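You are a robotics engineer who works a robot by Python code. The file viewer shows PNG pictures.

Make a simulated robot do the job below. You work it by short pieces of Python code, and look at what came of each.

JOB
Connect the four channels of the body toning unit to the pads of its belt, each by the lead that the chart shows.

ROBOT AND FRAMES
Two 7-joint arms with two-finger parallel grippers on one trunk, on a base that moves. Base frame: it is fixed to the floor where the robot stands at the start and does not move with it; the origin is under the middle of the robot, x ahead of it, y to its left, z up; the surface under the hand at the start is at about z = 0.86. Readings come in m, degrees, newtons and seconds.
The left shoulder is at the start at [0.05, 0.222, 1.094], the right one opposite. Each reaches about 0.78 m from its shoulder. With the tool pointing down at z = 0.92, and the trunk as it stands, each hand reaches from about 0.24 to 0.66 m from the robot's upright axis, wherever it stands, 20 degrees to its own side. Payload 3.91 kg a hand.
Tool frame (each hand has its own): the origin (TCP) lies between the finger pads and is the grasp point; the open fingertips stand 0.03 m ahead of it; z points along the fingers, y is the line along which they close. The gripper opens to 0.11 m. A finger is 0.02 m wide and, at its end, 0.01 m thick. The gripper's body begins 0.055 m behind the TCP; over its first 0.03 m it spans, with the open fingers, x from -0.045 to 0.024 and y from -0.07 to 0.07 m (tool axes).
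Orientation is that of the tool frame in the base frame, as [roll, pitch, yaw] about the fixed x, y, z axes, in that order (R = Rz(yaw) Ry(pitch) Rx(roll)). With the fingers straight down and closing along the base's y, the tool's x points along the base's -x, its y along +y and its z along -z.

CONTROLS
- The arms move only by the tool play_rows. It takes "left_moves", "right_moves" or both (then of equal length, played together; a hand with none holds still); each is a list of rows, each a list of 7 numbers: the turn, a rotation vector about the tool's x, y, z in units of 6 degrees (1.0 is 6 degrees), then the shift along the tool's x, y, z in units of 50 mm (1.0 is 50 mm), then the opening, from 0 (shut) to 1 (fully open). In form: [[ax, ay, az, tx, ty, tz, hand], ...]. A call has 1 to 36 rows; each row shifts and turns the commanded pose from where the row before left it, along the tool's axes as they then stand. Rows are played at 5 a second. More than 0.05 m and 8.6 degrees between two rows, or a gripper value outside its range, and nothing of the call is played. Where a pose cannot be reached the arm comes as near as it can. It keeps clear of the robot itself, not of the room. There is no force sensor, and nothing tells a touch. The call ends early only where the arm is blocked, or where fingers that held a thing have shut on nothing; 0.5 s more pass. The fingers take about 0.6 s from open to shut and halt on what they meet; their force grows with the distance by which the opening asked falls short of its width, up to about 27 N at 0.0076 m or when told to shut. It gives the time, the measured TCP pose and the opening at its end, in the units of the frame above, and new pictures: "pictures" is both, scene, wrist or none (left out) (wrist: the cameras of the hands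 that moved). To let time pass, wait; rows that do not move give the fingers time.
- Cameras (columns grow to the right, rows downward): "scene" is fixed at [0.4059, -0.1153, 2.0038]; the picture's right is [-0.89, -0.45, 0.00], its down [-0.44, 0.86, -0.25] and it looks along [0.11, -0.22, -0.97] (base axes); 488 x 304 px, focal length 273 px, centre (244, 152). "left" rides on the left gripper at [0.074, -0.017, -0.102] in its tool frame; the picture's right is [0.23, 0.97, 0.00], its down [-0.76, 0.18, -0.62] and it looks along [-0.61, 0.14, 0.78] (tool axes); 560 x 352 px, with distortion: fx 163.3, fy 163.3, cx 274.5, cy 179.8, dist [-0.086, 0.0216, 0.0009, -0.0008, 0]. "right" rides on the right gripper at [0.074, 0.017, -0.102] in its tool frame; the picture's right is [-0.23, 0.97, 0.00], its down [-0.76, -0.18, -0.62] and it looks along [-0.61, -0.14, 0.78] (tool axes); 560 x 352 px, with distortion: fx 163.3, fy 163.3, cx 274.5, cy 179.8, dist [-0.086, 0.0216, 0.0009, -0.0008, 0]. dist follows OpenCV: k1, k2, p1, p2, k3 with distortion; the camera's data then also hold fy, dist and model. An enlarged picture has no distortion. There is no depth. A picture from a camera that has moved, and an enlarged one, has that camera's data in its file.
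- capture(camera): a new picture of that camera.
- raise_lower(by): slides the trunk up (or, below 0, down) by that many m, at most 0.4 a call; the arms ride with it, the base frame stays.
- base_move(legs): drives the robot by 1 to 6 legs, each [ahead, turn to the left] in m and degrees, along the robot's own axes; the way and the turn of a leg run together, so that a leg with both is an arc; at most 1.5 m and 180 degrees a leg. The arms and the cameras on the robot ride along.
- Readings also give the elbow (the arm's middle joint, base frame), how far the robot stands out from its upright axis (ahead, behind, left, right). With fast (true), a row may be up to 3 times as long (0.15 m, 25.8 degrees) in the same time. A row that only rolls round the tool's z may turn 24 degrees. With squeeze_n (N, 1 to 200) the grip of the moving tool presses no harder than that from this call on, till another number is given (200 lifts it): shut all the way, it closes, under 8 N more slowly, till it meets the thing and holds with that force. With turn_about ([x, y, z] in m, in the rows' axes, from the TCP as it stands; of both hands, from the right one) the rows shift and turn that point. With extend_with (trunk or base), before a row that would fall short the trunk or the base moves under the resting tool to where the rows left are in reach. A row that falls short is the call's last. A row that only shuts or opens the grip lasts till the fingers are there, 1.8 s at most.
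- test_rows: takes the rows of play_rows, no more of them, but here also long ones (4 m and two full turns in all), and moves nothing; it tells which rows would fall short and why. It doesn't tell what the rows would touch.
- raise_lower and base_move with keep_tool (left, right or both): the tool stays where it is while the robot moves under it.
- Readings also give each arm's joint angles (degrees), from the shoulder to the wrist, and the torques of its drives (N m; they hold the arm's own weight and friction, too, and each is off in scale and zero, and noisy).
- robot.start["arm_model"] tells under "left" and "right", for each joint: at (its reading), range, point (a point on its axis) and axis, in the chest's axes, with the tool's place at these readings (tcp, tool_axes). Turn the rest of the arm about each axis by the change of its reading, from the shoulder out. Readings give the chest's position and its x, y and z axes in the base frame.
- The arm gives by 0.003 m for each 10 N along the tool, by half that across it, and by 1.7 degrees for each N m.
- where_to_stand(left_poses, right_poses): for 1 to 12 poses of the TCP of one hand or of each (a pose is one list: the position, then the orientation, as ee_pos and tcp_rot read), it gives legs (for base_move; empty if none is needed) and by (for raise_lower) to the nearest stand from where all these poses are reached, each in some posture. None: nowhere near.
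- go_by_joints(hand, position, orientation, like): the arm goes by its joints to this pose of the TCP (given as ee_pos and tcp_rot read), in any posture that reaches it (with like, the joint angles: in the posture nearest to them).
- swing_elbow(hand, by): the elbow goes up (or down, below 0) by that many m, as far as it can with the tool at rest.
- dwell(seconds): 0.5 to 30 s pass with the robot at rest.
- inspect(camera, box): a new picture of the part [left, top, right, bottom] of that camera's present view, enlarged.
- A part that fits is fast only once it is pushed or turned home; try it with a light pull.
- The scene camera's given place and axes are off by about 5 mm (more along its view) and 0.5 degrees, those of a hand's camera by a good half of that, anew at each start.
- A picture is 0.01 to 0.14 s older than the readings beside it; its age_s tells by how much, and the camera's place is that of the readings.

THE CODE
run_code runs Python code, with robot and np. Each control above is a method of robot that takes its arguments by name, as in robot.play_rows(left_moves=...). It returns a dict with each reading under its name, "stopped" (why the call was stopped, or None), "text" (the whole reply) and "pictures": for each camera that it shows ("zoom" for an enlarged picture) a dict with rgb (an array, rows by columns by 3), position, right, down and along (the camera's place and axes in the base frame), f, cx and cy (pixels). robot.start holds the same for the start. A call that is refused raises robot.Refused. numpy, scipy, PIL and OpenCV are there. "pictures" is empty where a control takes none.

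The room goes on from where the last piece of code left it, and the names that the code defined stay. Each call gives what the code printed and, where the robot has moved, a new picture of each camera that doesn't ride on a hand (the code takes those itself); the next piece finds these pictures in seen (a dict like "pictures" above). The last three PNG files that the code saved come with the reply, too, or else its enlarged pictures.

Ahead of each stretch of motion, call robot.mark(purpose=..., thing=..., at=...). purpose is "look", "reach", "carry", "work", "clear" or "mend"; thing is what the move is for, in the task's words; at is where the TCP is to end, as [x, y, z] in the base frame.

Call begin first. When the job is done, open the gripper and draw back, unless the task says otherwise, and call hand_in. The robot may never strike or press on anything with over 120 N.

Request:
begin()

```text
The code runs in /workdir/runs/start0.
clock: 0.0
left_ee_pos: [0.2766, -0.0372, 1.2385]
left_tcp_rot: [-179.9, 0.0, -179.9]
left_finger_gap: 0.1098
left_joint angles: [130.9, 3.0, -69.4, 78.0, -50.3, 115.2, -87.9]
left_joint torques: [9.11, 3.84, 3.91, -2.59, -0.03, 0.02, -0.03]
left_elbow: [0.2705, 0.2201, 1.2928]
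right_ee_pos: [0.3454, -0.4185, 1.1665]
right_tcp_rot: [-180.0, -0.1, 180.0]
right_finger_gap: 0.1101
right_joint angles: [-1.6, 124.6, 21.3, 90.4, 126.2, -105.5, 12.7]
right_joint torques: [6.13, 9.62, 4.41, -3.15, -0.1, 0.03, -0.11]
right_elbow: [0.0717, -0.4628, 1.2679]
trunk travel left (down, up): [-0.336, 0.147]
robot x, y, heading: [-0.001, -0.0012, -0.3]
stands out: [0.39, 0.293, 0.293, 0.531]
chest position: [0.0, -0.0007, 1.0937]
chest axes: [[1.0, 0.0, 0.0], [0.0, 1.0, 0.0], [0.0, 0.0, 1.0]]
at 0 s; pictures: scene
```

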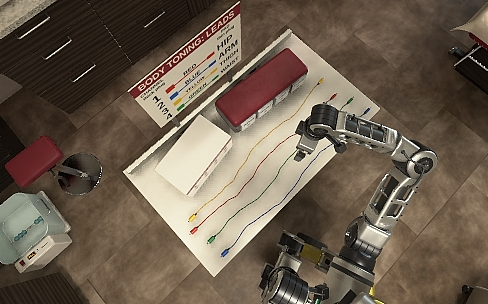

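```python
from PIL import Image
import json
print(robot.start.keys())
print(robot.start['arm_model'])
r=robot.inspect(camera='scene',box=[120,0,260,135]); Image.fromarray(r['pictures']['zoom']['rgb']).save('a.png'); print({k:v for k,v in r['pictures']['zoom'].items() if k!='rgb'}, r['pictures']['zoom']['rgb'].shape)
r=robot.inspect(camera='scene',box=[115,20,385,285]); Image.fromarray(r['pictures']['zoom']['rgb']).save('b.png')
```

```text
dict_keys(['stopped', 'text', 'clock', 'left_ee_pos', 'left_tcp_rot', 'left_finger_gap', 'left_joint angles', 'left_joint torques', 'left_elbow', 'right_ee_pos', 'right_tcp_rot', 'right_finger_gap', 'right_joint angles', 'right_joint torques', 'right_elbow', 'trunk travel left (down, up)', 'robot x, y, heading', 'stands out', 'chest position', 'chest axes', 'pictures', 'arm_model'])
{'left': {'at': [130.91, 2.96, -69.44, 77.98, -50.34, 115.17, -87.91], 'range': [[-66.0, 170.0], [-23.0, 147.0], [-147.0, 147.0], [2.0, 144.0], [-164.0, 164.0], [-115.0, 115.0], [-172.0, 172.0]], 'point': [[0.05, 0.1578, 0.0], [0.05, 0.2222, 0.0], [0.1174, 0.2269, 0.0584], [0.2707, 0.2189, 0.2006], [0.2833, 0.1405, 0.2515], [0.2771, -0.0365, 0.335], [0.2771, -0.0366, 0.28]], 'axis': [[0.0, -1.0, 0.0], [-0.6549, 0.0, 0.7557], [-0.7547, -0.0517, -0.654], [0.6269, -0.3507, -0.6957], [0.0321, 0.9038, -0.4267], [0.9994, -0.0351, 0.0009], [-0.0008, 0.0016, 1.0]], 'slides': [False, False, False, False, False, False, False], 'tcp': [0.2772, -0.0368, 0.145], 'tool_axes': [[-1.0, -0.0015, -0.0008], [-0.0015, 1.0, -0.0016], [0.0008, -0.0016, -1.0]]}, 'right': {'at': [-1.64, 124.58, 21.27, 90.44, 126.22, -105.5, 12.73], 'range': [[-66.0, 170.0], [-23.0, 147.0], [-147.0, 147.0], [2.0, 144.0], [-164.0, 164.0], [-115.0, 115.0], [-172.0, 172.0]], 'point': [[0.05, -0.1578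, 0.0], [0.05, -0.2222, 0.0], [0.0515, -0.2957, 0.0507], [0.0736, -0.4631, 0.1743], [0.1607, -0.46, 0.2103], [0.3448, -0.4185, 0.2627], [0.3448, -0.4185, 0.2077]], 'axis': [[0.0, -1.0, 0.0], [-0.9996, 0.0, 0.0287], [0.0163, -0.8233, 0.5674], [-0.3406, 0.5289, 0.7773], [0.9399, 0.2122, 0.2675], [0.2202, -0.9755, 0.0001], [0.0003, 0.0, -1.0]], 'slides': [False, False, False, False, False, False, False], 'tcp': [0.3449, -0.4185, 0.0727], 'tool_axes': [[-1.0, 0.0002, -0.0003], [0.0002, 1.0, 0.0], [0.0003, 0.0, -1.0]]}}
{'position': array([ 0.4059, -0.1153,  2.0038]), 'right': array([-0.8906, -0.4548,  0.    ]), 'down': array([-0.4406,  0.8629, -0.2476]), 'along': array([ 0.1126, -0.2205, -0.9689]), 'f': 615.6, 'cx': 365.6, 'cy': 342.3, 'age_s': 0.04} (304, 488, 3)
at 0 s; pictures: a.png, b.png
```

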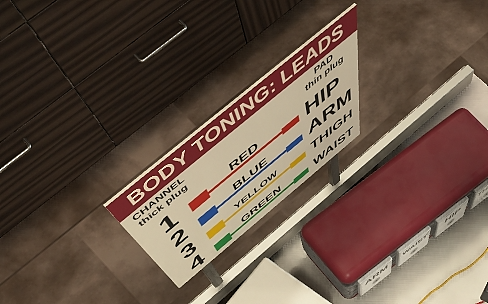

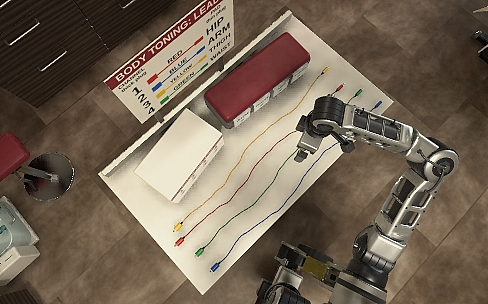

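```python
def zoom(cam,box):
    r=robot.inspect(camera=cam,box=box); return r['pictures']['zoom']
def save(p,name,s=2):
    im=Image.fromarray(p['rgb']); im=im.resize((int(im.width*s),int(im.height*s)),Image.LANCZOS); im.save(name)
def grid(ps,name,cols=2,s=1):
    ims=[Image.fromarray(p['rgb']) for p in ps]
    w=max(i.width for i in ims);h=max(i.height for i in ims)
    rows=(len(ims)+cols-1)//cols
    G=Image.new('RGB',(w*cols,h*rows))
    for k,i in enumerate(ims): G.paste(i,((k%cols)*w,(k//cols)*h))
    G=G.resize((int(G.width*s),int(G.height*s)),Image.LANCZOS); G.save(name)
z1=zoom('scene',[170,135,260,200]); z2=zoom('scene',[230,70,320,140]); z3=zoom('scene',[170,205,255,265]); z4=zoom('scene',[300,70,385,125])
grid([z1,z2,z3,z4],'a.png',s=1.5)
L=robot.capture(camera='left')['pictures']['left']; Rr=robot.capture(camera='right')['pictures']['right']
save(L,'b.png');save(Rr,'c.png')
print(robot.start['text'])
print({k:v for k,v in L.items() if k!='rgb'})
```

```text
clock: 0.0
left_ee_pos: [0.2766, -0.0372, 1.2385]
left_tcp_rot: [-179.9, 0.0, -179.9]
left_finger_gap: 0.1098
left_joint angles: [130.9, 3.0, -69.4, 78.0, -50.3, 115.2, -87.9]
left_joint torques: [9.11, 3.84, 3.91, -2.59, -0.03, 0.02, -0.03]
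left_elbow: [0.2705, 0.2201, 1.2928]
right_ee_pos: [0.3454, -0.4185, 1.1665]
right_tcp_rot: [-180.0, -0.1, 180.0]
right_finger_gap: 0.1101
right_joint angles: [-1.6, 124.6, 21.3, 90.4, 126.2, -105.5, 12.7]
right_joint torques: [6.13, 9.62, 4.41, -3.15, -0.1, 0.03, -0.11]
right_elbow: [0.0717, -0.4628, 1.2679]
trunk travel left (down, up): [-0.336, 0.147]
robot x, y, heading: [-0.001, -0.0012, -0.3]
stands out: [0.39, 0.293, 0.293, 0.531]
chest position: [0.0, -0.0007, 1.0937]
chest axes: [[1.0, 0.0, 0.0], [0.0, 1.0, 0.0], [0.0, 0.0, 1.0]]
{'position': array([ 0.2031, -0.0547,  1.3412]), 'right': array([-0.2286,  0.9735, -0.001 ]), 'down': array([0.7605, 0.1792, 0.6241]), 'along': array([ 0.6077,  0.142 , -0.7813]), 'f': 163.3, 'cx': 274.5, 'cy': 179.8, 'fy': 163.3, 'dist': array([-0.086 ,  0.0216,  0.0009, -0.0008,  0.    ]), 'model': 'radial', 'age_s': 0.052}
at 0 s; pictures: a.png, b.png, c.png
```

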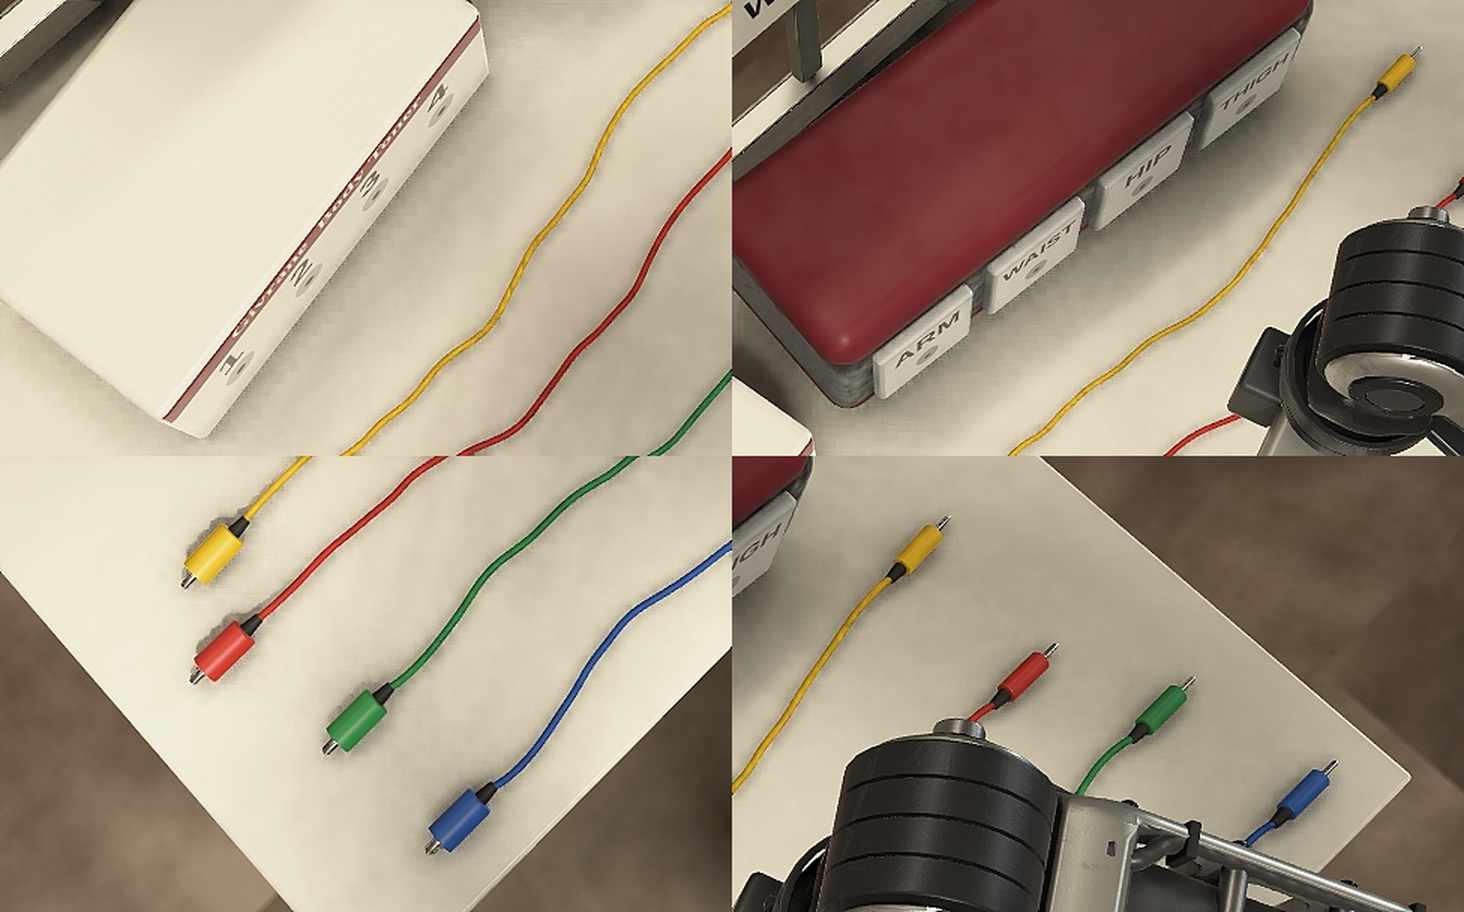

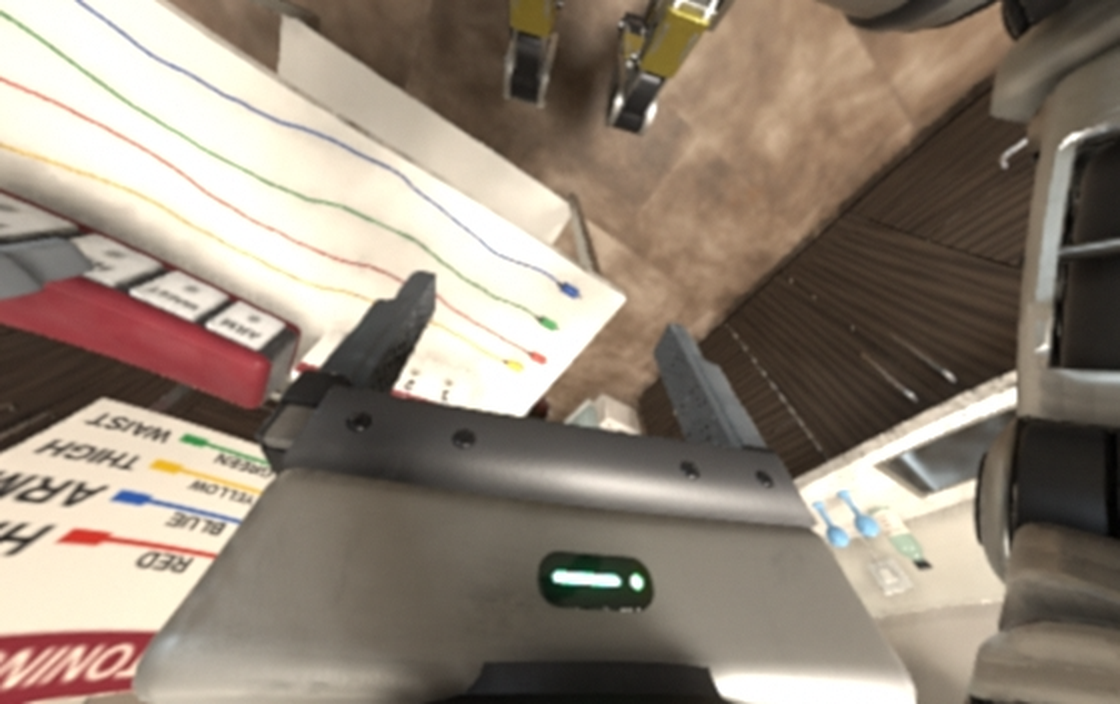

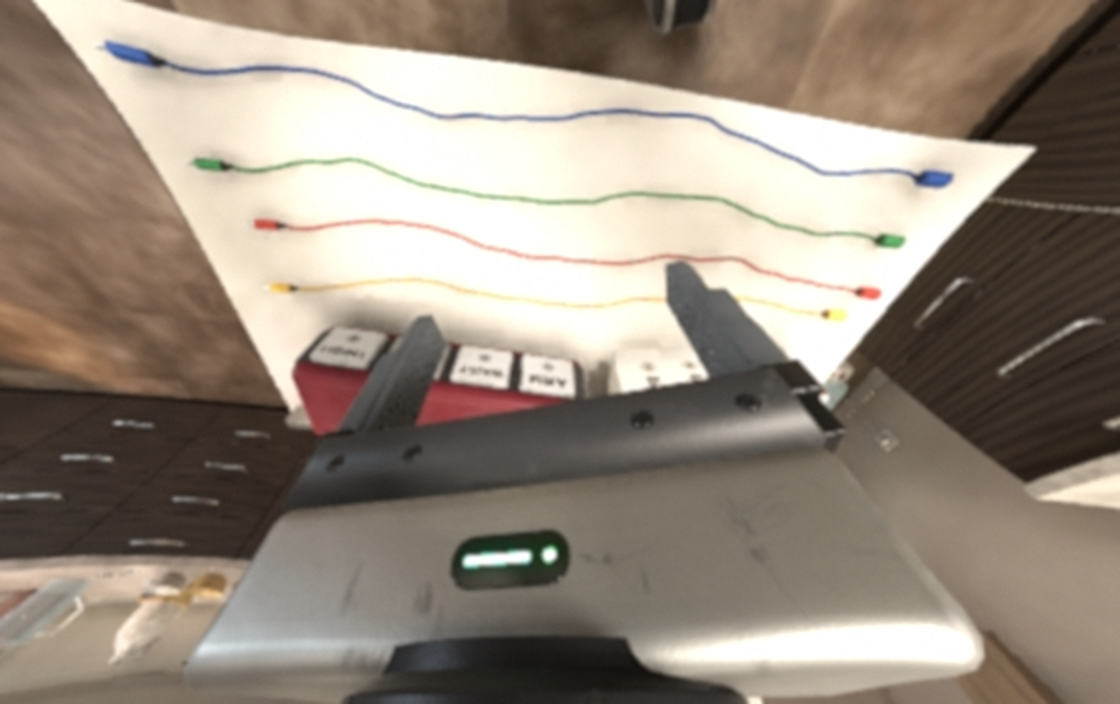

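```python
import cv2
from scipy.spatial.transform import Rotation as Rot
np.set_printoptions(precision=4,suppress=True,linewidth=160)
def ray(p,u,v):
    if 'dist' in p and p.get('dist') is not None and np.any(np.array(p['dist'])!=0):
        K=np.array([[p['f'],0,p['cx']],[0,p.get('fy',p['f']),p['cy']],[0,0,1]])
        x,y=cv2.undistortPointsIter(np.array([[[u,v]]],float),K,np.array(p['dist'],float),None,None,(3,100,1e-10))[0,0]
    else:
        x=(u-p['cx'])/p['f']; y=(v-p['cy'])/p.get('fy',p['f'])
    d=np.array(p['along'])+x*np.array(p['right'])+y*np.array(p['down'])
    return np.array(p['position']),d/np.linalg.norm(d)
def onz(p,u,v,z):
    o,d=ray(p,u,v); return o+d*(z-o[2])/d[2]
def proj(p,X):
    X=np.array(X)-p['position']; x=X@p['right']/(X@p['along']); y=X@p['down']/(X@p['along'])
    if 'dist' in p and p.get('dist') is not None:
        k1,k2,p1,p2,k3=p['dist']; r2=x*x+y*y; f=1+k1*r2+k2*r2**2+k3*r2**3
        x,y=x*f+2*p1*x*y+p2*(r2+2*x*x), y*f+p1*(r2+2*y*y)+2*p2*x*y
    return np.array([p['cx']+p['f']*x,p['cy']+p.get('fy',p['f'])*y])
def tri(rays):
    A=np.zeros((3,3));b=np.zeros(3)
    for o,d in rays:
        M=np.eye(3)-np.outer(d,d);A+=M;b+=M@o
    X=np.linalg.solve(A,b)
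    return X,[np.linalg.norm(np.cross(X-o,d)) for o,d in rays]
S=robot.start['pictures']['scene']
for n,(u,v) in dict(c1=(214,276),c2=(381,109),c3=(125,172),c4=(291,31)).items(): print(n,onz(S,u,v,0.86))
for n,(u,v) in dict(Y=(213,555),R=(224,651),G=(357,720),B=(459,820)).items(): print(n,onz(z3,u/1.5,v/1.5-304,0.87))
for n,(u,v) in dict(Y=(920,546),R=(1024,676),G=(1163,708),B=(1304,793)).items(): print(n,onz(z4,u/1.5-488,v/1.5-304,0.87))
print(tri([ray(z3,459/1.5,820/1.5-304),ray(Rr,936/2,179/2),ray(L,570/2,290/2)]))
print(tri([ray(z4,1304/1.5-488,793/1.5-304),ray(Rr,128/2,52/2)]))
print('ARM',tri([ray(z2,928/1.5-488,355/1.5),ray(Rr,550/2,366/2),ray(L,253/2,319/2)]))
print('THIGH',tri([ray(z2,1247/1.5-488,103/1.5),ray(Rr,354/2,338/2)]))
print('1',tri([ray(z1,241/1.5,369/1.5),ray(L,448/2,383/2)]))
print('4',tri([ray(z1,442/1.5,110/1.5),ray(Rr,652/2,365/2)]))
```

```text
c1 [0.417  0.1183 0.86  ]
c2 [ 0.0807 -0.8337  0.86  ]
c3 [ 0.9483 -0.0683  0.86  ]
c4 [ 0.6115 -1.0212  0.86  ]
Y [ 0.5981 -0.034   0.87  ]
R [0.5687 0.0059 0.87  ]
G [0.4899 0.0045 0.87  ]
B [0.4195 0.0237 0.87  ]
Y [ 0.3762 -0.8338  0.87  ]
R [ 0.2951 -0.7874  0.87  ]
G [ 0.2207 -0.8041  0.87  ]
B [ 0.135  -0.7923  0.87  ]
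(array([0.4224, 0.0268, 0.8677]), [np.float64(0.003972126446027886), np.float64(0.0022705876962197816), np.float64(0.005307281298777176)])
(array([ 0.117 , -0.8311,  0.8041]), [np.float64(0.0022894252086413883), np.float64(0.0022894252086414)])
ARM (array([ 0.5711, -0.4751,  0.9016]), [np.float64(0.008126427126615637), np.float64(0.0058954396766815855), np.float64(0.003345144712719113)])
THIGH (array([ 0.463 , -0.7485,  0.8838]), [np.float64(0.006418828875016813), np.float64(0.006418828875016739)])
1 (array([ 0.6339, -0.1452,  0.9084]), [np.float64(0.0032816438617621034), np.float64(0.003281643861762116)])
4 (array([ 0.5993, -0.3296,  0.9077]), [np.float64(0.006709687479499689), np.float64(0.00670968747949963)])
at 0 s; pictures: none, as the robot has not moved
```

```python
def zc(cam,u,v,mag=6):
    W,H=(488,304) if cam=='scene' else (560,352)
    w=W/mag;h=H/mag
    l=min(max(u-w/2,0),W-w);t=min(max(v-h/2,0),H-h)
    return zoom(cam,[l,t,l+w,t+h])
a=[zc('right',64,26),zc('right',467,90),zc('right',260,182),zc('right',335,184)]
grid(a,'a.png',s=1.3)
b=[zc('left',285,145),zc('left',218,192),zc('left',300,35,3),zc('left',105,152,5)]
grid(b,'b.png',s=1.3)
c=[zc('scene',320,260,2.5),zc('scene',215,240),zc('scene',200,150,3),zc('scene',262,92,3)]
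grid(c,'c.png',s=1.5)
for p in a[:1]+c[:2]: print({k:v for k,v in p.items() if k!='rgb'})
```

```text
{'position': array([ 0.2708, -0.4015,  1.2681]), 'right': array([ 0.2268,  0.9739, -0.0007]), 'down': array([ 0.761 , -0.1768,  0.6241]), 'along': array([ 0.6078, -0.142 , -0.7813]), 'f': 842.7, 'cx': 1431.3, 'cy': 1007.7, 'age_s': 0.047}
{'position': array([ 0.4059, -0.1153,  2.0038]), 'right': array([-0.8906, -0.4548,  0.    ]), 'down': array([-0.4406,  0.8629, -0.2476]), 'along': array([ 0.1126, -0.2205, -0.9689]), 'f': 683.5, 'cx': 54.0, 'cy': -76.0, 'age_s': 0.04}
{'position': array([ 0.4059, -0.1153,  2.0038]), 'right': array([-0.8906, -0.4548,  0.    ]), 'down': array([-0.4406,  0.8629, -0.2476]), 'along': array([ 0.1126, -0.2205, -0.9689]), 'f': 1639.0, 'cx': 417.9, 'cy': -375.6, 'age_s': 0.04}
at 0 s; pictures: a.png, b.png, c.png
```

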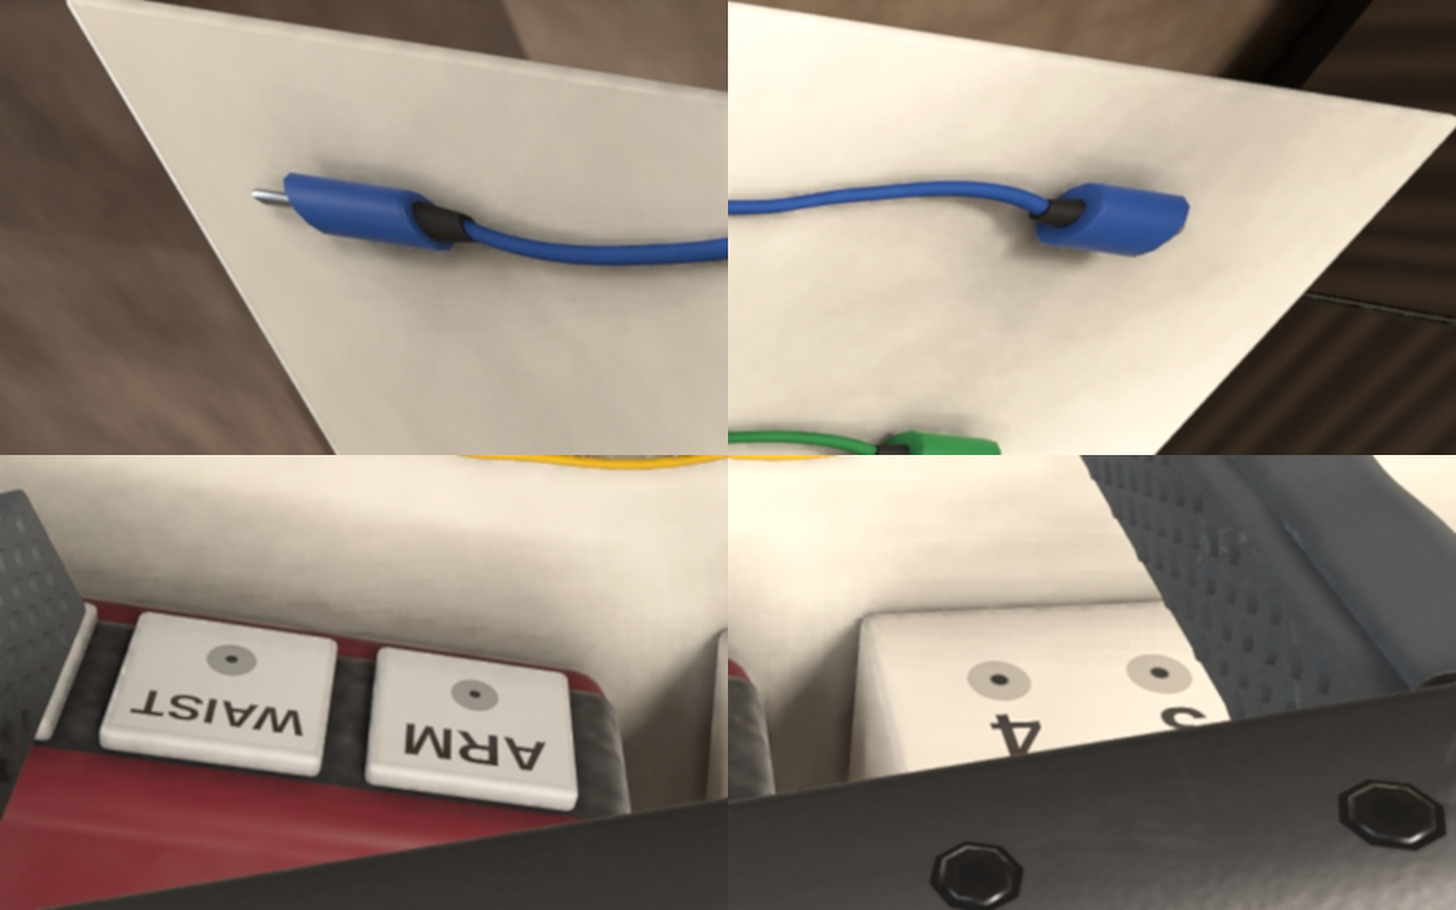

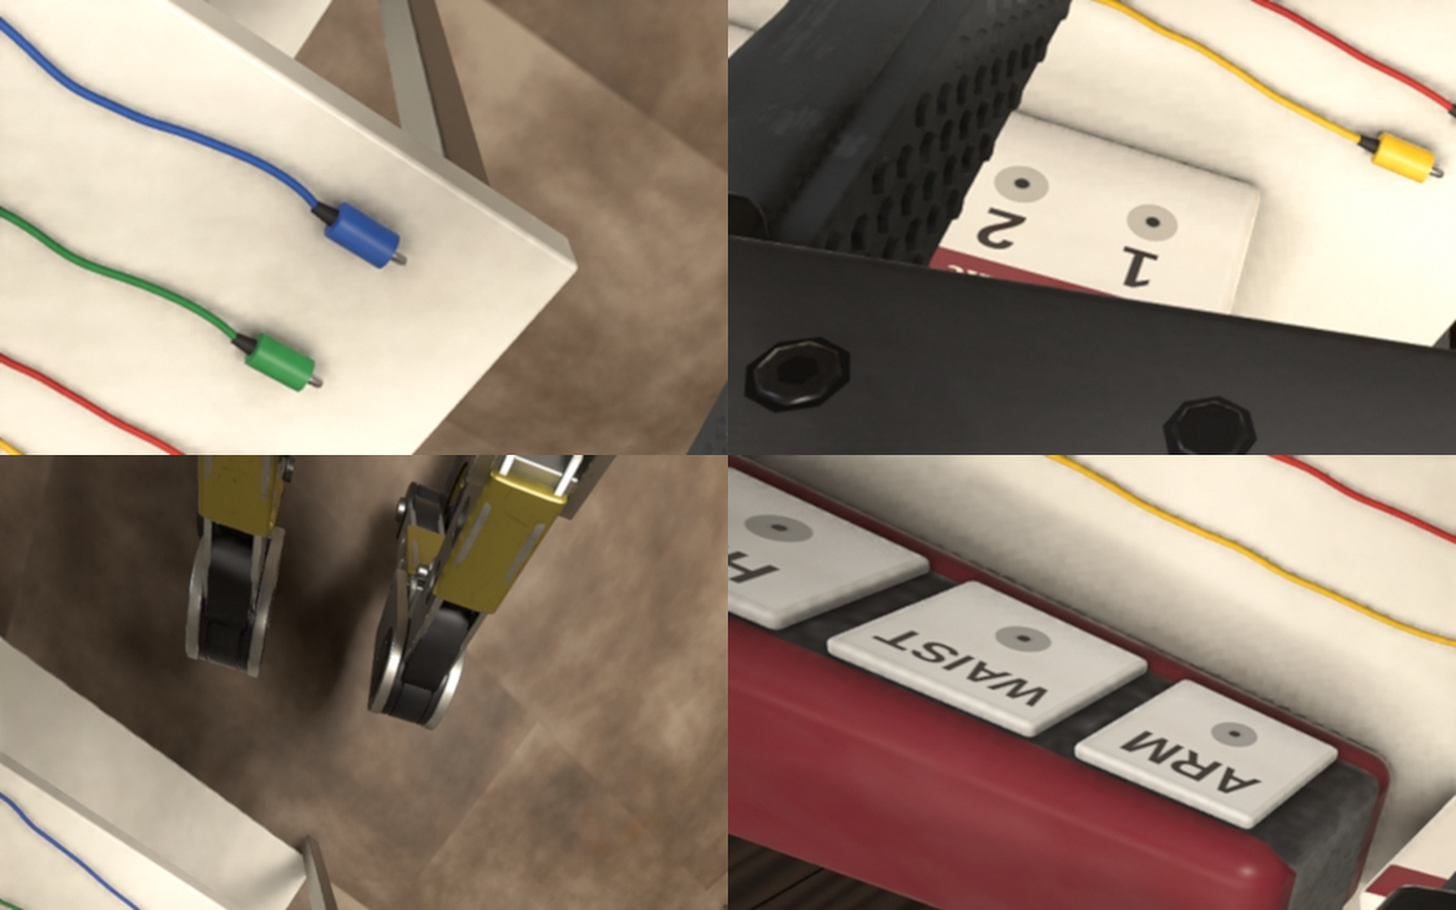

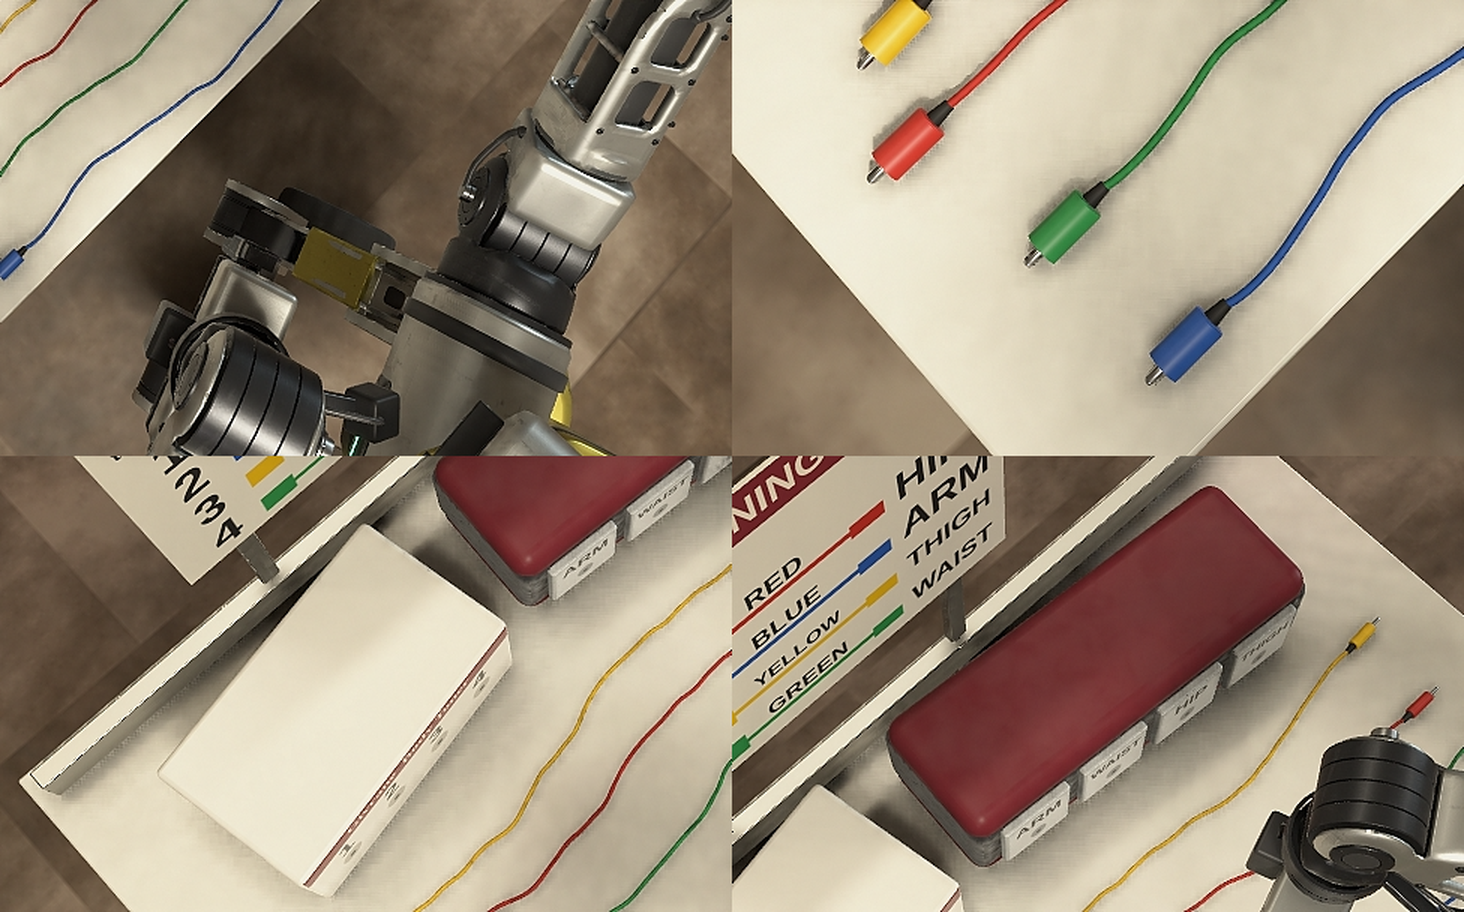

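```python
from scipy import ndimage as ndi
from scipy.optimize import least_squares
from PIL import ImageDraw
LM={'1':np.array([0.634,-0.145,0.906]),'4':np.array([0.599,-0.330,0.906]),'ARM':np.array([0.571,-0.475,0.90]),'THIGH':np.array([0.462,-0.742,0.90])}
LM['2']=LM['1']*2/3+LM['4']/3;LM['3']=LM['1']/3+LM['4']*2/3
LM['WAIST']=LM['ARM']*2/3+LM['THIGH']/3;LM['HIP']=LM['ARM']/3+LM['THIGH']*2/3
def cap(cam): return robot.capture(camera=cam)['pictures'][cam]
def zat(cam,X,mag=6,base=None):
    b=base or cap(cam); u,v=proj(b,X); return zc(cam,u,v,mag)
def hole(p,uv,rad=25,s=3):
    g=p['rgb'].astype(float).mean(2)
    d=ndi.gaussian_filter(g,s*2.0)-ndi.gaussian_filter(g,s*0.7)
    yy,xx=np.mgrid[:g.shape[0],:g.shape[1]]
    m=(xx-uv[0])**2+(yy-uv[1])**2<rad**2
    j,i=np.unravel_index(np.argmax(np.where(m,d,-1e9)),g.shape)
    gs=ndi.gaussian_filter(g,0.8)
    near=(xx-i)**2+(yy-j)**2<(s*3.5)**2
    lo=gs[j,i];hi=np.median(gs[near&((xx-i)**2+(yy-j)**2>(s*2)**2)])
    lab,n=ndi.label((gs<(lo+hi)/2)&near); k=lab==lab[j,i]
    k2=ndi.binary_dilation(k,iterations=2)
    w=np.clip((hi-gs)/(hi-lo)*2-0.5,0,1)*k2
    return np.array([(w*xx).sum()/w.sum()+.5,(w*yy).sum()/w.sum()+.5])
def mark_img(p,pts,r=6,col=(255,0,255)):
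    im=Image.fromarray(p['rgb']);d=ImageDraw.Draw(im)
    for u,v in pts:
        u-=.5;v-=.5
        d.line([u-r*2,v,u-r,v],fill=col);d.line([u+r,v,u+2*r,v],fill=col);d.line([u,v-2*r,u,v-r],fill=col);d.line([u,v+r,u,v+2*r],fill=col)
    return {'rgb':np.array(im)}
def crop(p,uv,h=60,s=2):
    im=Image.fromarray(p['rgb']).crop((int(uv[0])-h,int(uv[1])-h,int(uv[0])+h,int(uv[1])+h)); return {'rgb':np.array(im.resize((int(2*h*s),int(2*h*s)),Image.LANCZOS))}
OBS=[];tiles=[]
guess={'1':(z1,241,369),'2':(z1,308,282),'3':(z1,375,196),'4':(z1,442,110),'ARM':(z2,928-732,355),'WAIST':(z2,1037-732,268),'HIP':(z2,1143-732,186),'THIGH':(z2,1247-732,103)}
for n,(z,u,v) in guess.items():
    X=onz(z,u/1.5,v/1.5,0.9); p=zat('scene',X,base=S); uv=hole(p,proj(p,X),5,1.5); OBS.append(('scene',p,uv,n)); tiles.append(crop(mark_img(p,[uv]),uv,30,4))
for cam,p,n,u,v in [('right',a[2],'WAIST',231,659-457.6),('right',a[2],'ARM',475,694-457.6),('right',a[3],'4',999-728,680-457.6),('right',a[3],'3',1159-728,673-457.6),('left',b[1],'2',1022-728,183),('left',b[1],'1',1152-728,222),('left',b[3],'HIP',780-728,527-457.6),('left',b[3],'WAIST',1023-728,638-457.6),('left',b[3],'ARM',1234-728,734-457.6)]:
    uv=hole(p,(u/1.3,v/1.3),8,3); OBS.append((cam,p,uv,n)); tiles.append(crop(mark_img(p,[uv]),uv,30,4))
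p=zc('right',177,169); X=onz(Rr,177,169,0.9); uv=hole(p,proj(p,X),10,3); OBS.append(('right',p,uv,'THIGH')); tiles.append(crop(mark_img(p,[uv]),uv,30,4))
grid(tiles,'a.png',cols=6)
for n in guess: print(n,tri([ray(p,*uv) for c,p,uv,m in OBS if m==n]))
print(a[0]['rgb'].shape)
cs=[zc('scene',214,276),zc('scene',381,109),zc('scene',192,192),zc('scene',230,140)]
grid(cs,'b.png',s=1.5)
```

```text
1 (array([ 0.6342, -0.1442,  0.9078]), [np.float64(0.004375201373113056), np.float64(0.004375201373113146)])
2 (array([ 0.625 , -0.2061,  0.9056]), [np.float64(0.004864588912896239), np.float64(0.00486458891289621)])
3 (array([ 0.6116, -0.2706,  0.9066]), [np.float64(0.0026933341448939765), np.float64(0.0026933341448939583)])
4 (array([ 0.601 , -0.3319,  0.9071]), [np.float64(0.0034459904564672805), np.float64(0.003445990456467227)])
ARM (array([ 0.5729, -0.4762,  0.8994]), [np.float64(0.007525785673551947), np.float64(0.003740287057285146), np.float64(0.004610595025738576)])
WAIST (array([ 0.5368, -0.5638,  0.8968]), [np.float64(0.008156199059047839), np.float64(0.004656066321708198), np.float64(0.004205735468518174)])
HIP (array([ 0.5013, -0.6582,  0.8908]), [np.float64(0.005544647031505059), np.float64(0.005544647031505248)])
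THIGH (array([ 0.4626, -0.7452,  0.8877]), [np.float64(0.006198647935793435), np.float64(0.00619864793579366)])
(350, 560, 3)
at 0 s; pictures: a.png, b.png
```

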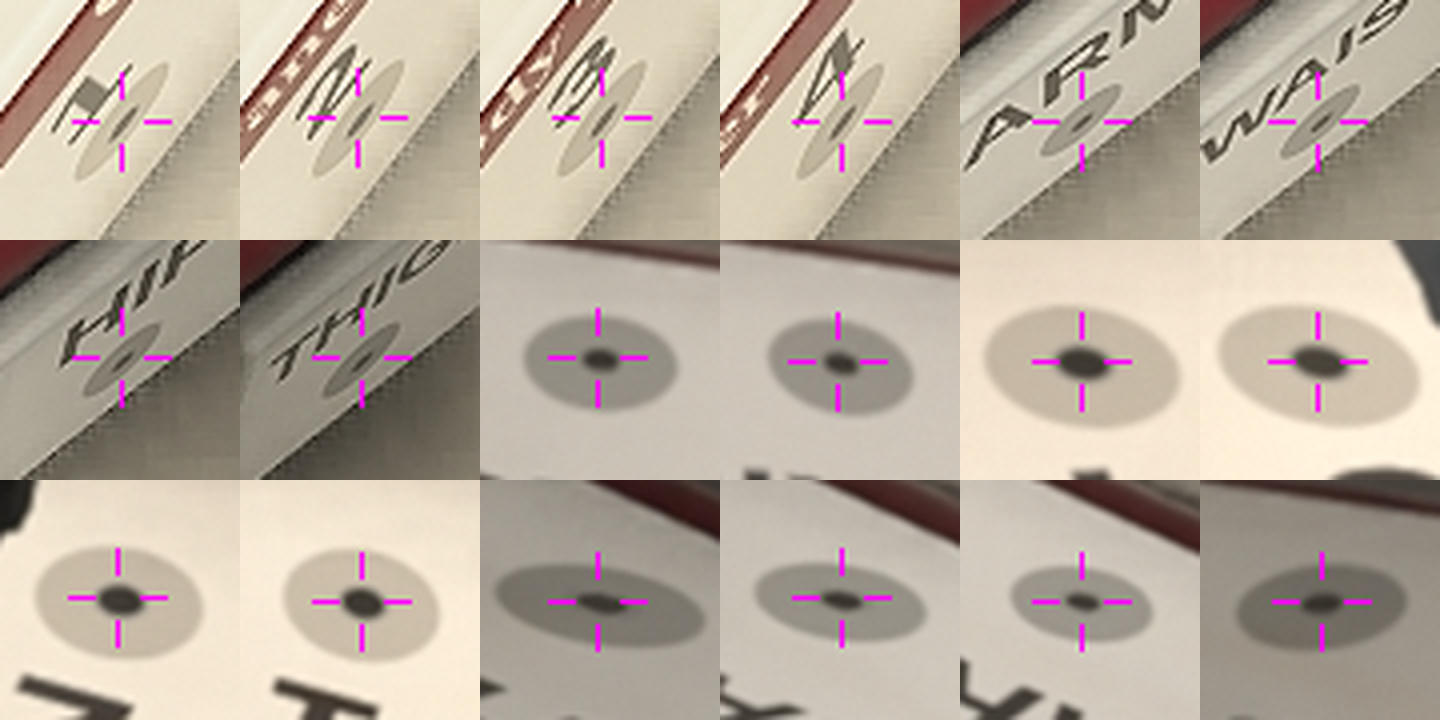

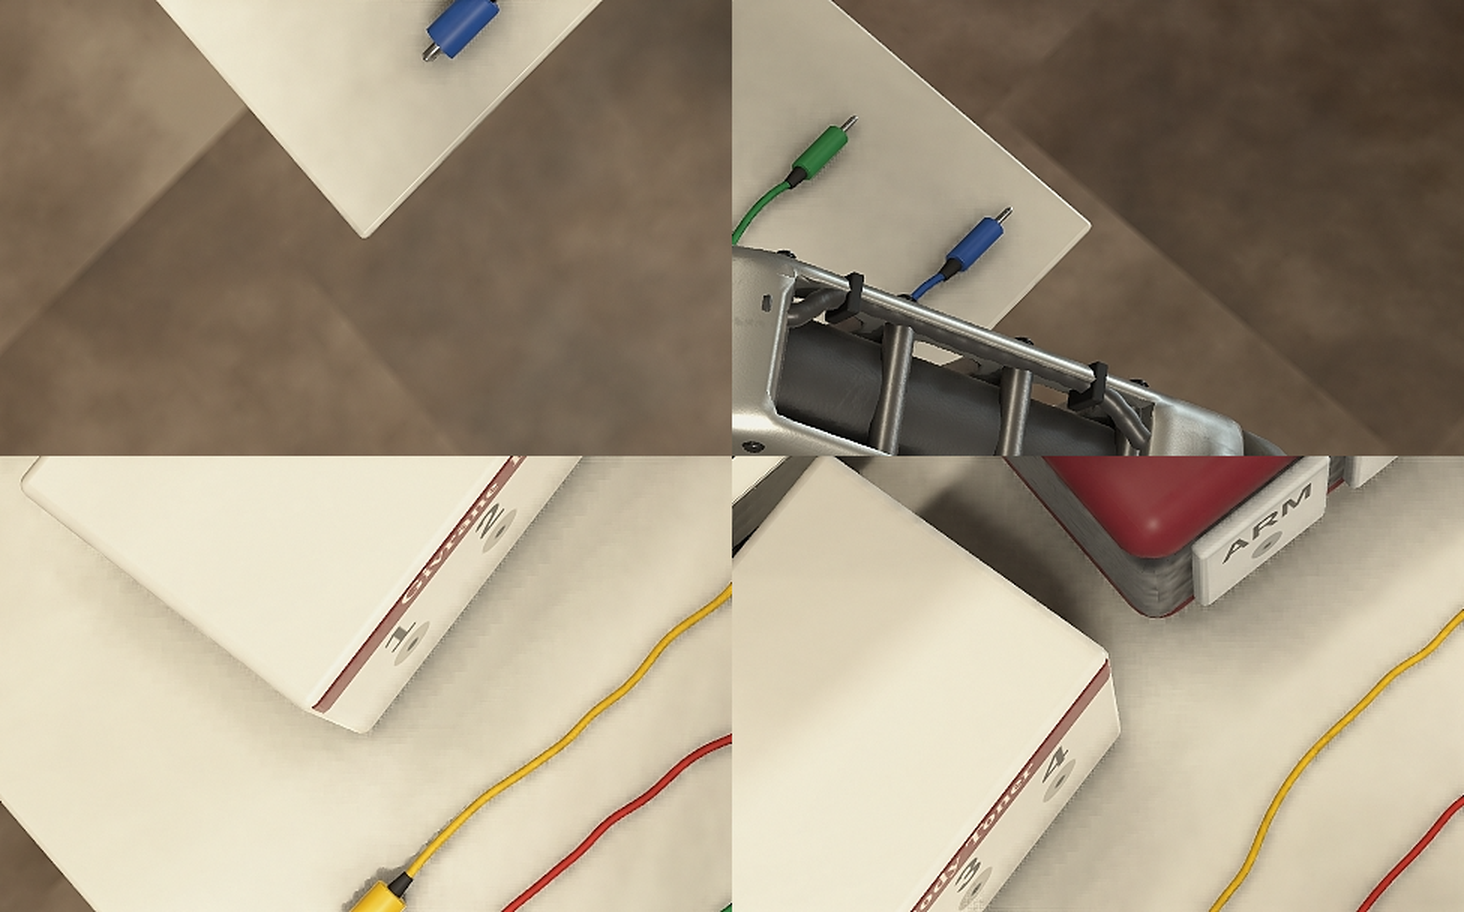

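```python
def colscore(rgb,c):
    f=rgb.astype(float);r,g,b_=f[...,0],f[...,1],f[...,2];s=f.max(2)+8
    return {'R':(r-np.maximum(g,b_))/s/0.75,'G':(g-np.maximum(r,b_))/s/0.45,'B':(b_-np.maximum(r,g))/s/0.4,'Y':(np.minimum(r,g*1.25)-b_)/s/0.85}[c]
def body(p,c,uv=None,op=None,th=0.5):
    m=ndi.gaussian_filter(colscore(p['rgb'],c),0.7)>th
    m=ndi.binary_fill_holes(m)
    dt=ndi.distance_transform_edt(m)
    r=op or max(2,int(dt.max()*0.5))
    k=cv2.getStructuringElement(cv2.MORPH_ELLIPSE,(2*r+1,2*r+1))
    o=cv2.morphologyEx(m.astype(np.uint8),cv2.MORPH_OPEN,k)
    lab,n=ndi.label(o); j,i=np.unravel_index(np.argmax(dt),dt.shape)
    o=(lab==lab[j,i]); o=ndi.binary_dilation(o,iterations=r+2,mask=m)
    pts=np.argwhere(o)[:,::-1].astype(np.int32); h=cv2.convexHull(pts); M=cv2.moments(h)
    return np.array([M['m10']/M['m00']+.5,M['m01']/M['m00']+.5]),h[:,0,:]+.5,o
PL={'Yk':[0.598,-0.034,0.87],'Rk':[0.569,0.006,0.87],'Gk':[0.490,0.0045,0.87],'Bk':[0.42,0.024,0.87],'Yn':[0.376,-0.834,0.868],'Rn':[0.295,-0.787,0.868],'Gn':[0.221,-0.804,0.868],'Bn':[0.135,-0.792,0.868]}
tiles=[]
for n,X in PL.items():
    for cam,bp in (('scene',S),('right',Rr),('left',L)):
        if cam=='left' and n[1]=='n': continue
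        p=zat(cam,X,base=bp); uv,h,o=body(p,n[0]); OBS.append((cam,p,uv,n))
        q=mark_img(p,[uv]); cv2.polylines(q['rgb'],[h.astype(np.int32)],True,(0,255,255)); tiles.append(crop(q,uv,80,1.5))
grid(tiles,'a.png',cols=6)
OBS+= [('scene',cs[0],np.array([365,238])/1.5,'cL'),('left',b[0],np.array([578,266])/1.3,'cL'),('right',a[1],np.array([1460-728,116])/1.3,'cL'),
 ('scene',cs[1],np.array([1092-732,224])/1.5,'cR'),('right',a[0],np.array([67,0])/1.3,'cR'),
 ('scene',cs[2],np.array([364,735-456])/1.5,'uL'),('left',b[1],np.array([1259-728,184])/1.3,'uL'),
 ('scene',cs[3],np.array([1121-732,730-456])/1.5,'uR'),('right',a[3],np.array([861-728,614-455])/1.3,'uR')]
CAL={c:np.zeros(6) for c in ('scene','left','right')}
def cal(p,cam,e=None):
    e=CAL[cam] if e is None else e
    Rm=np.array([p['right'],p['down'],p['along']]).T
    U,_,Vt=np.linalg.svd(Rm);Rm=U@Vt
    q=dict(p);q['position']=p['position']+Rm@e[:3]; R2=Rm@Rot.from_rotvec(e[3:]).as_matrix()
    q['right'],q['down'],q['along']=R2.T; return q
def BA0():
    names=sorted({o[3] for o in OBS})
    X0=np.array([tri([ray(p,*uv) for c,p,uv,m in OBS if m==n])[0] for n in names])
    cams=['scene','left','right']
    def f(x):
        E={c:x[6*i:6*i+6] for i,c in enumerate(cams)};P=dict(zip(names,x[18:].reshape(-1,3)));r=[]
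        for c,p,uv,n in OBS: r+=list((proj(cal(p,c,E[c]),P[n])-uv)/(0.7 if n in LM else 2))
        for c in cams:
            k=1 if c=='scene' else 0.55
            r+=list(E[c][:3]/(np.array([.004,.004,.007])*k))+list(E[c][3:]/(np.radians(.4)*k))
        for g in (['1','2','3','4'],['ARM','WAIST','HIP','THIGH'],['Yk','Rk','Gk','Bk'],['Yn','Rn','Gn','Bn'],['cL','cR','uL','uR']):
            z=np.array([P[n][2] for n in g]); r+=list((z-z.mean())/0.0003)
        r+=[(P['Yk'][2]-P['cL'][2]-0.010)/0.001,(P['Yn'][2]-P['cL'][2]-0.0075)/0.001]
        return np.array(r)
    s=least_squares(f,np.r_[np.zeros(18),X0.ravel()],x_scale=0.001)
    return {c:s.x[6*i:6*i+6] for i,c in enumerate(cams)},dict(zip(names,s.x[18:].reshape(-1,3))),s
E,P,s=BA0()
for c in E: print(c,E[c][:3]*1000,np.degrees(E[c][3:]))
for n in P: print(n,P[n])
print(s.cost,np.abs(s.fun).max())
```

```text
scene [-21.858    0.1318  18.2824] [-0.3065  1.4291  1.1931]
left [ -3.1126  -2.5623 -13.7027] [ 0.4593 -0.4606 -0.6144]
right [ 0.9624 -1.9615 -4.2512] [-0.6991 -0.4948 -0.6649]
1 [ 0.6269 -0.1511  0.9137]
2 [ 0.6159 -0.2118  0.914 ]
3 [ 0.6045 -0.2726  0.9138]
4 [ 0.5937 -0.3326  0.9142]
ARM [ 0.5539 -0.4704  0.927 ]
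Bk [0.4224 0.0235 0.8597]
Bn [ 0.1275 -0.8012  0.8446]
Gk [0.4921 0.0042 0.8598]
Gn [ 0.2161 -0.8124  0.8446]
HIP [ 0.4803 -0.6353  0.928 ]
Rk [0.5699 0.0042 0.8598]
Rn [ 0.3387 -0.823   0.8434]
THIGH [ 0.4467 -0.7141  0.9283]
WAIST [ 0.5175 -0.5518  0.928 ]
Yk [ 0.599  -0.0365  0.8595]
Yn [ 0.3736 -0.84    0.8454]
cL [0.42   0.1229 0.8453]
cR [ 0.0812 -0.8344  0.8457]
uL [ 0.6442 -0.1087  0.8458]
uR [ 0.5972 -0.3795  0.8459]
5250.528940949796 76.99240918983455
at 0 s; pictures: a.png
```

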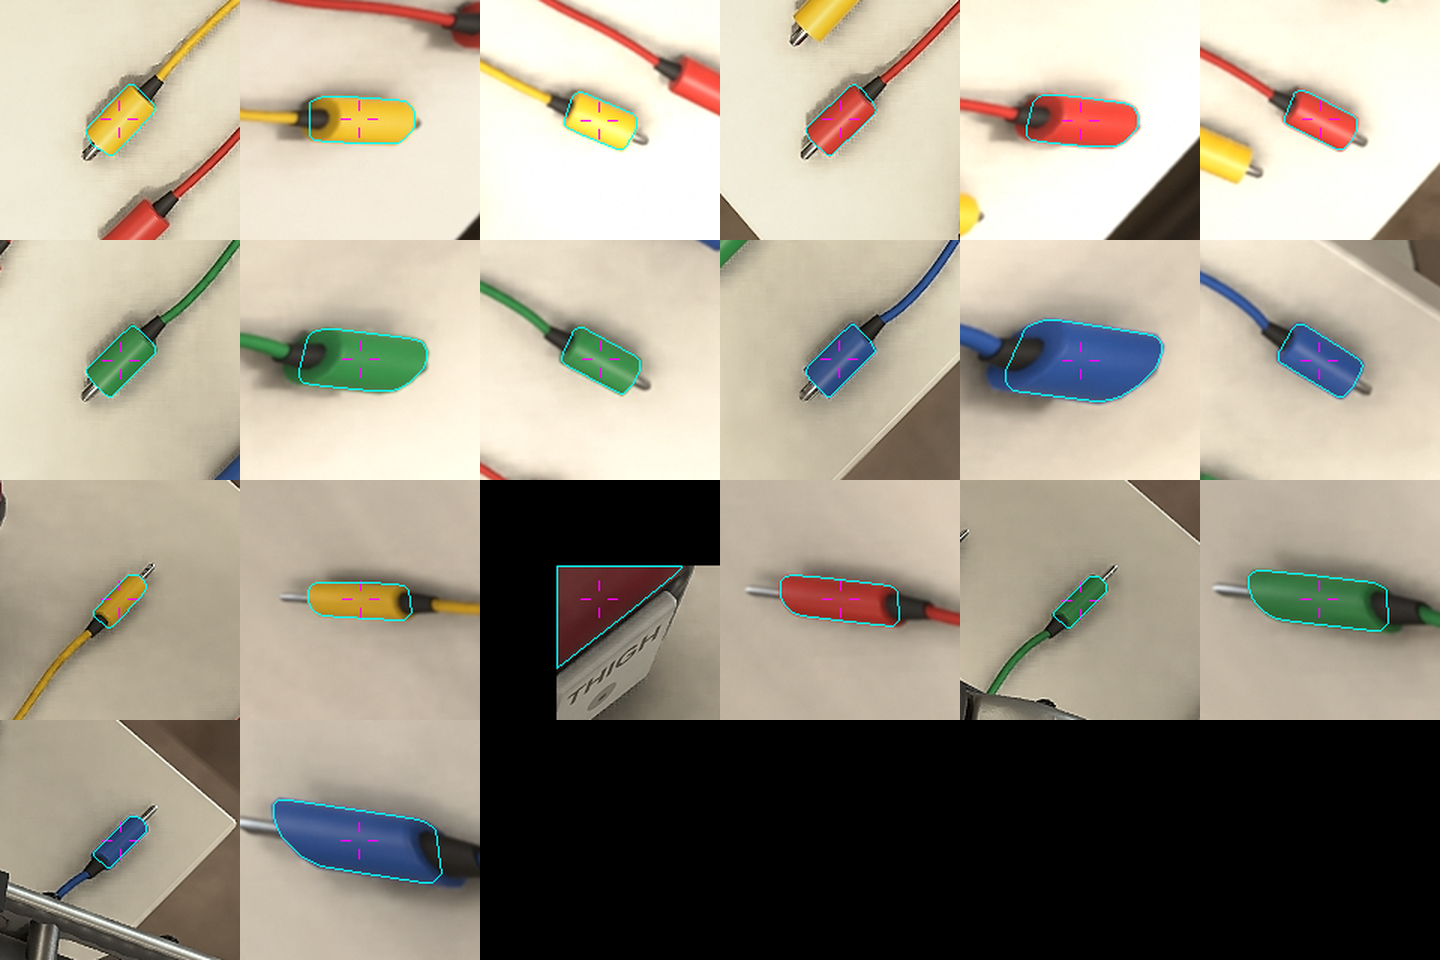

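```python
def body(p,c,uv,th=0.45,rad=40):
    m=ndi.gaussian_filter(colscore(p['rgb'],c),0.6)>th
    m=ndi.binary_fill_holes(m)
    dt=ndi.distance_transform_edt(m)
    yy,xx=np.mgrid[:m.shape[0],:m.shape[1]]
    dt=dt*((xx-uv[0])**2+(yy-uv[1])**2<rad**2)
    lab,n=ndi.label(m); j,i=np.unravel_index(np.argmax(dt),dt.shape)
    o=(lab==lab[j,i])
    pts=np.argwhere(o)[:,::-1].astype(np.int32); h=cv2.convexHull(pts); M=cv2.moments(h)
    return np.array([M['m10']/M['m00']+.5,M['m01']/M['m00']+.5]),h[:,0,:]+.5,o
tiles=[]
for i,(c,p,uv,n) in enumerate(OBS):
    if n in PL:
        uv,h,o=body(p,n[0],proj(p,PL[n]),rad=60); OBS[i]=(c,p,uv,n)
        q=mark_img(p,[uv]); cv2.polylines(q['rgb'],[h.astype(np.int32)],True,(0,255,255)); tiles.append(crop(q,uv,80,1.2))
grid(tiles,'a.png',cols=7)
E,P,s=BA0()
for c in E: print(c,E[c][:3]*1000,np.degrees(E[c][3:]))
for n in P: print(n,P[n])
print(s.cost,np.abs(s.fun).max())
for c,p,uv,n in OBS: 
    e=proj(cal(p,c,E[c]),P[n])-uv
    if np.abs(e).max()>1.5: print(c,n,e)
```

```text
scene [-2.9088  2.0846  4.307 ] [-0.1062 -0.5293  0.7842]
left [-0.0775  0.6014 -2.2429] [-0.0847  0.1009 -0.2131]
right [-0.8907 -0.5433  0.16  ] [-0.8369  0.2067  0.2053]
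1 [ 0.647  -0.141   0.8998]
2 [ 0.636  -0.2033  0.8998]
3 [ 0.6255 -0.265   0.9001]
4 [ 0.6144 -0.3274  0.9   ]
ARM [ 0.5793 -0.4736  0.8997]
Bk [0.435  0.0399 0.8493]
Bn [ 0.1396 -0.7826  0.8507]
Gk [0.5071 0.0198 0.8493]
Gn [ 0.2259 -0.7955  0.8507]
HIP [ 0.5031 -0.6447  0.8997]
Rk [0.588  0.0008 0.8475]
Rn [ 0.3007 -0.7813  0.8507]
THIGH [ 0.4646 -0.73    0.8996]
WAIST [ 0.5412 -0.5593  0.8997]
Yk [ 0.6174 -0.0219  0.8495]
Yn [ 0.3823 -0.8269  0.8507]
cL [0.4309 0.1379 0.8429]
cR [ 0.0906 -0.8224  0.843 ]
uL [ 0.6602 -0.0963  0.843 ]
uR [ 0.6124 -0.3743  0.843 ]
490.8511059910356 20.20003079169507
scene Yk [-3.9653  2.9208]
right Yk [-8.1109 -3.5826]
left Yk [ 5.349  -1.1998]
scene Rk [  9.523  -22.8137]
right Rk [40.4001 17.1753]
left Rk [-23.2442  -7.9328]
scene Gk [-3.4049  4.2506]
right Gk [-8.0637 -2.3498]
left Gk [ 6.1876 -1.5661]
scene Bk [-2.8119  5.209 ]
right Bk [-7.5661 -2.1001]
left Bk [ 6.3247 -1.0526]
scene cL [-0.1032  4.6629]
left cL [ 2.1617 -0.1653]
right cL [-3.635 -0.652]
scene cR [-2.2146 -0.392 ]
scene uR [-3.1268 -0.5547]
right uR [-1.2638 -2.8865]
at 0 s; pictures: a.png
```

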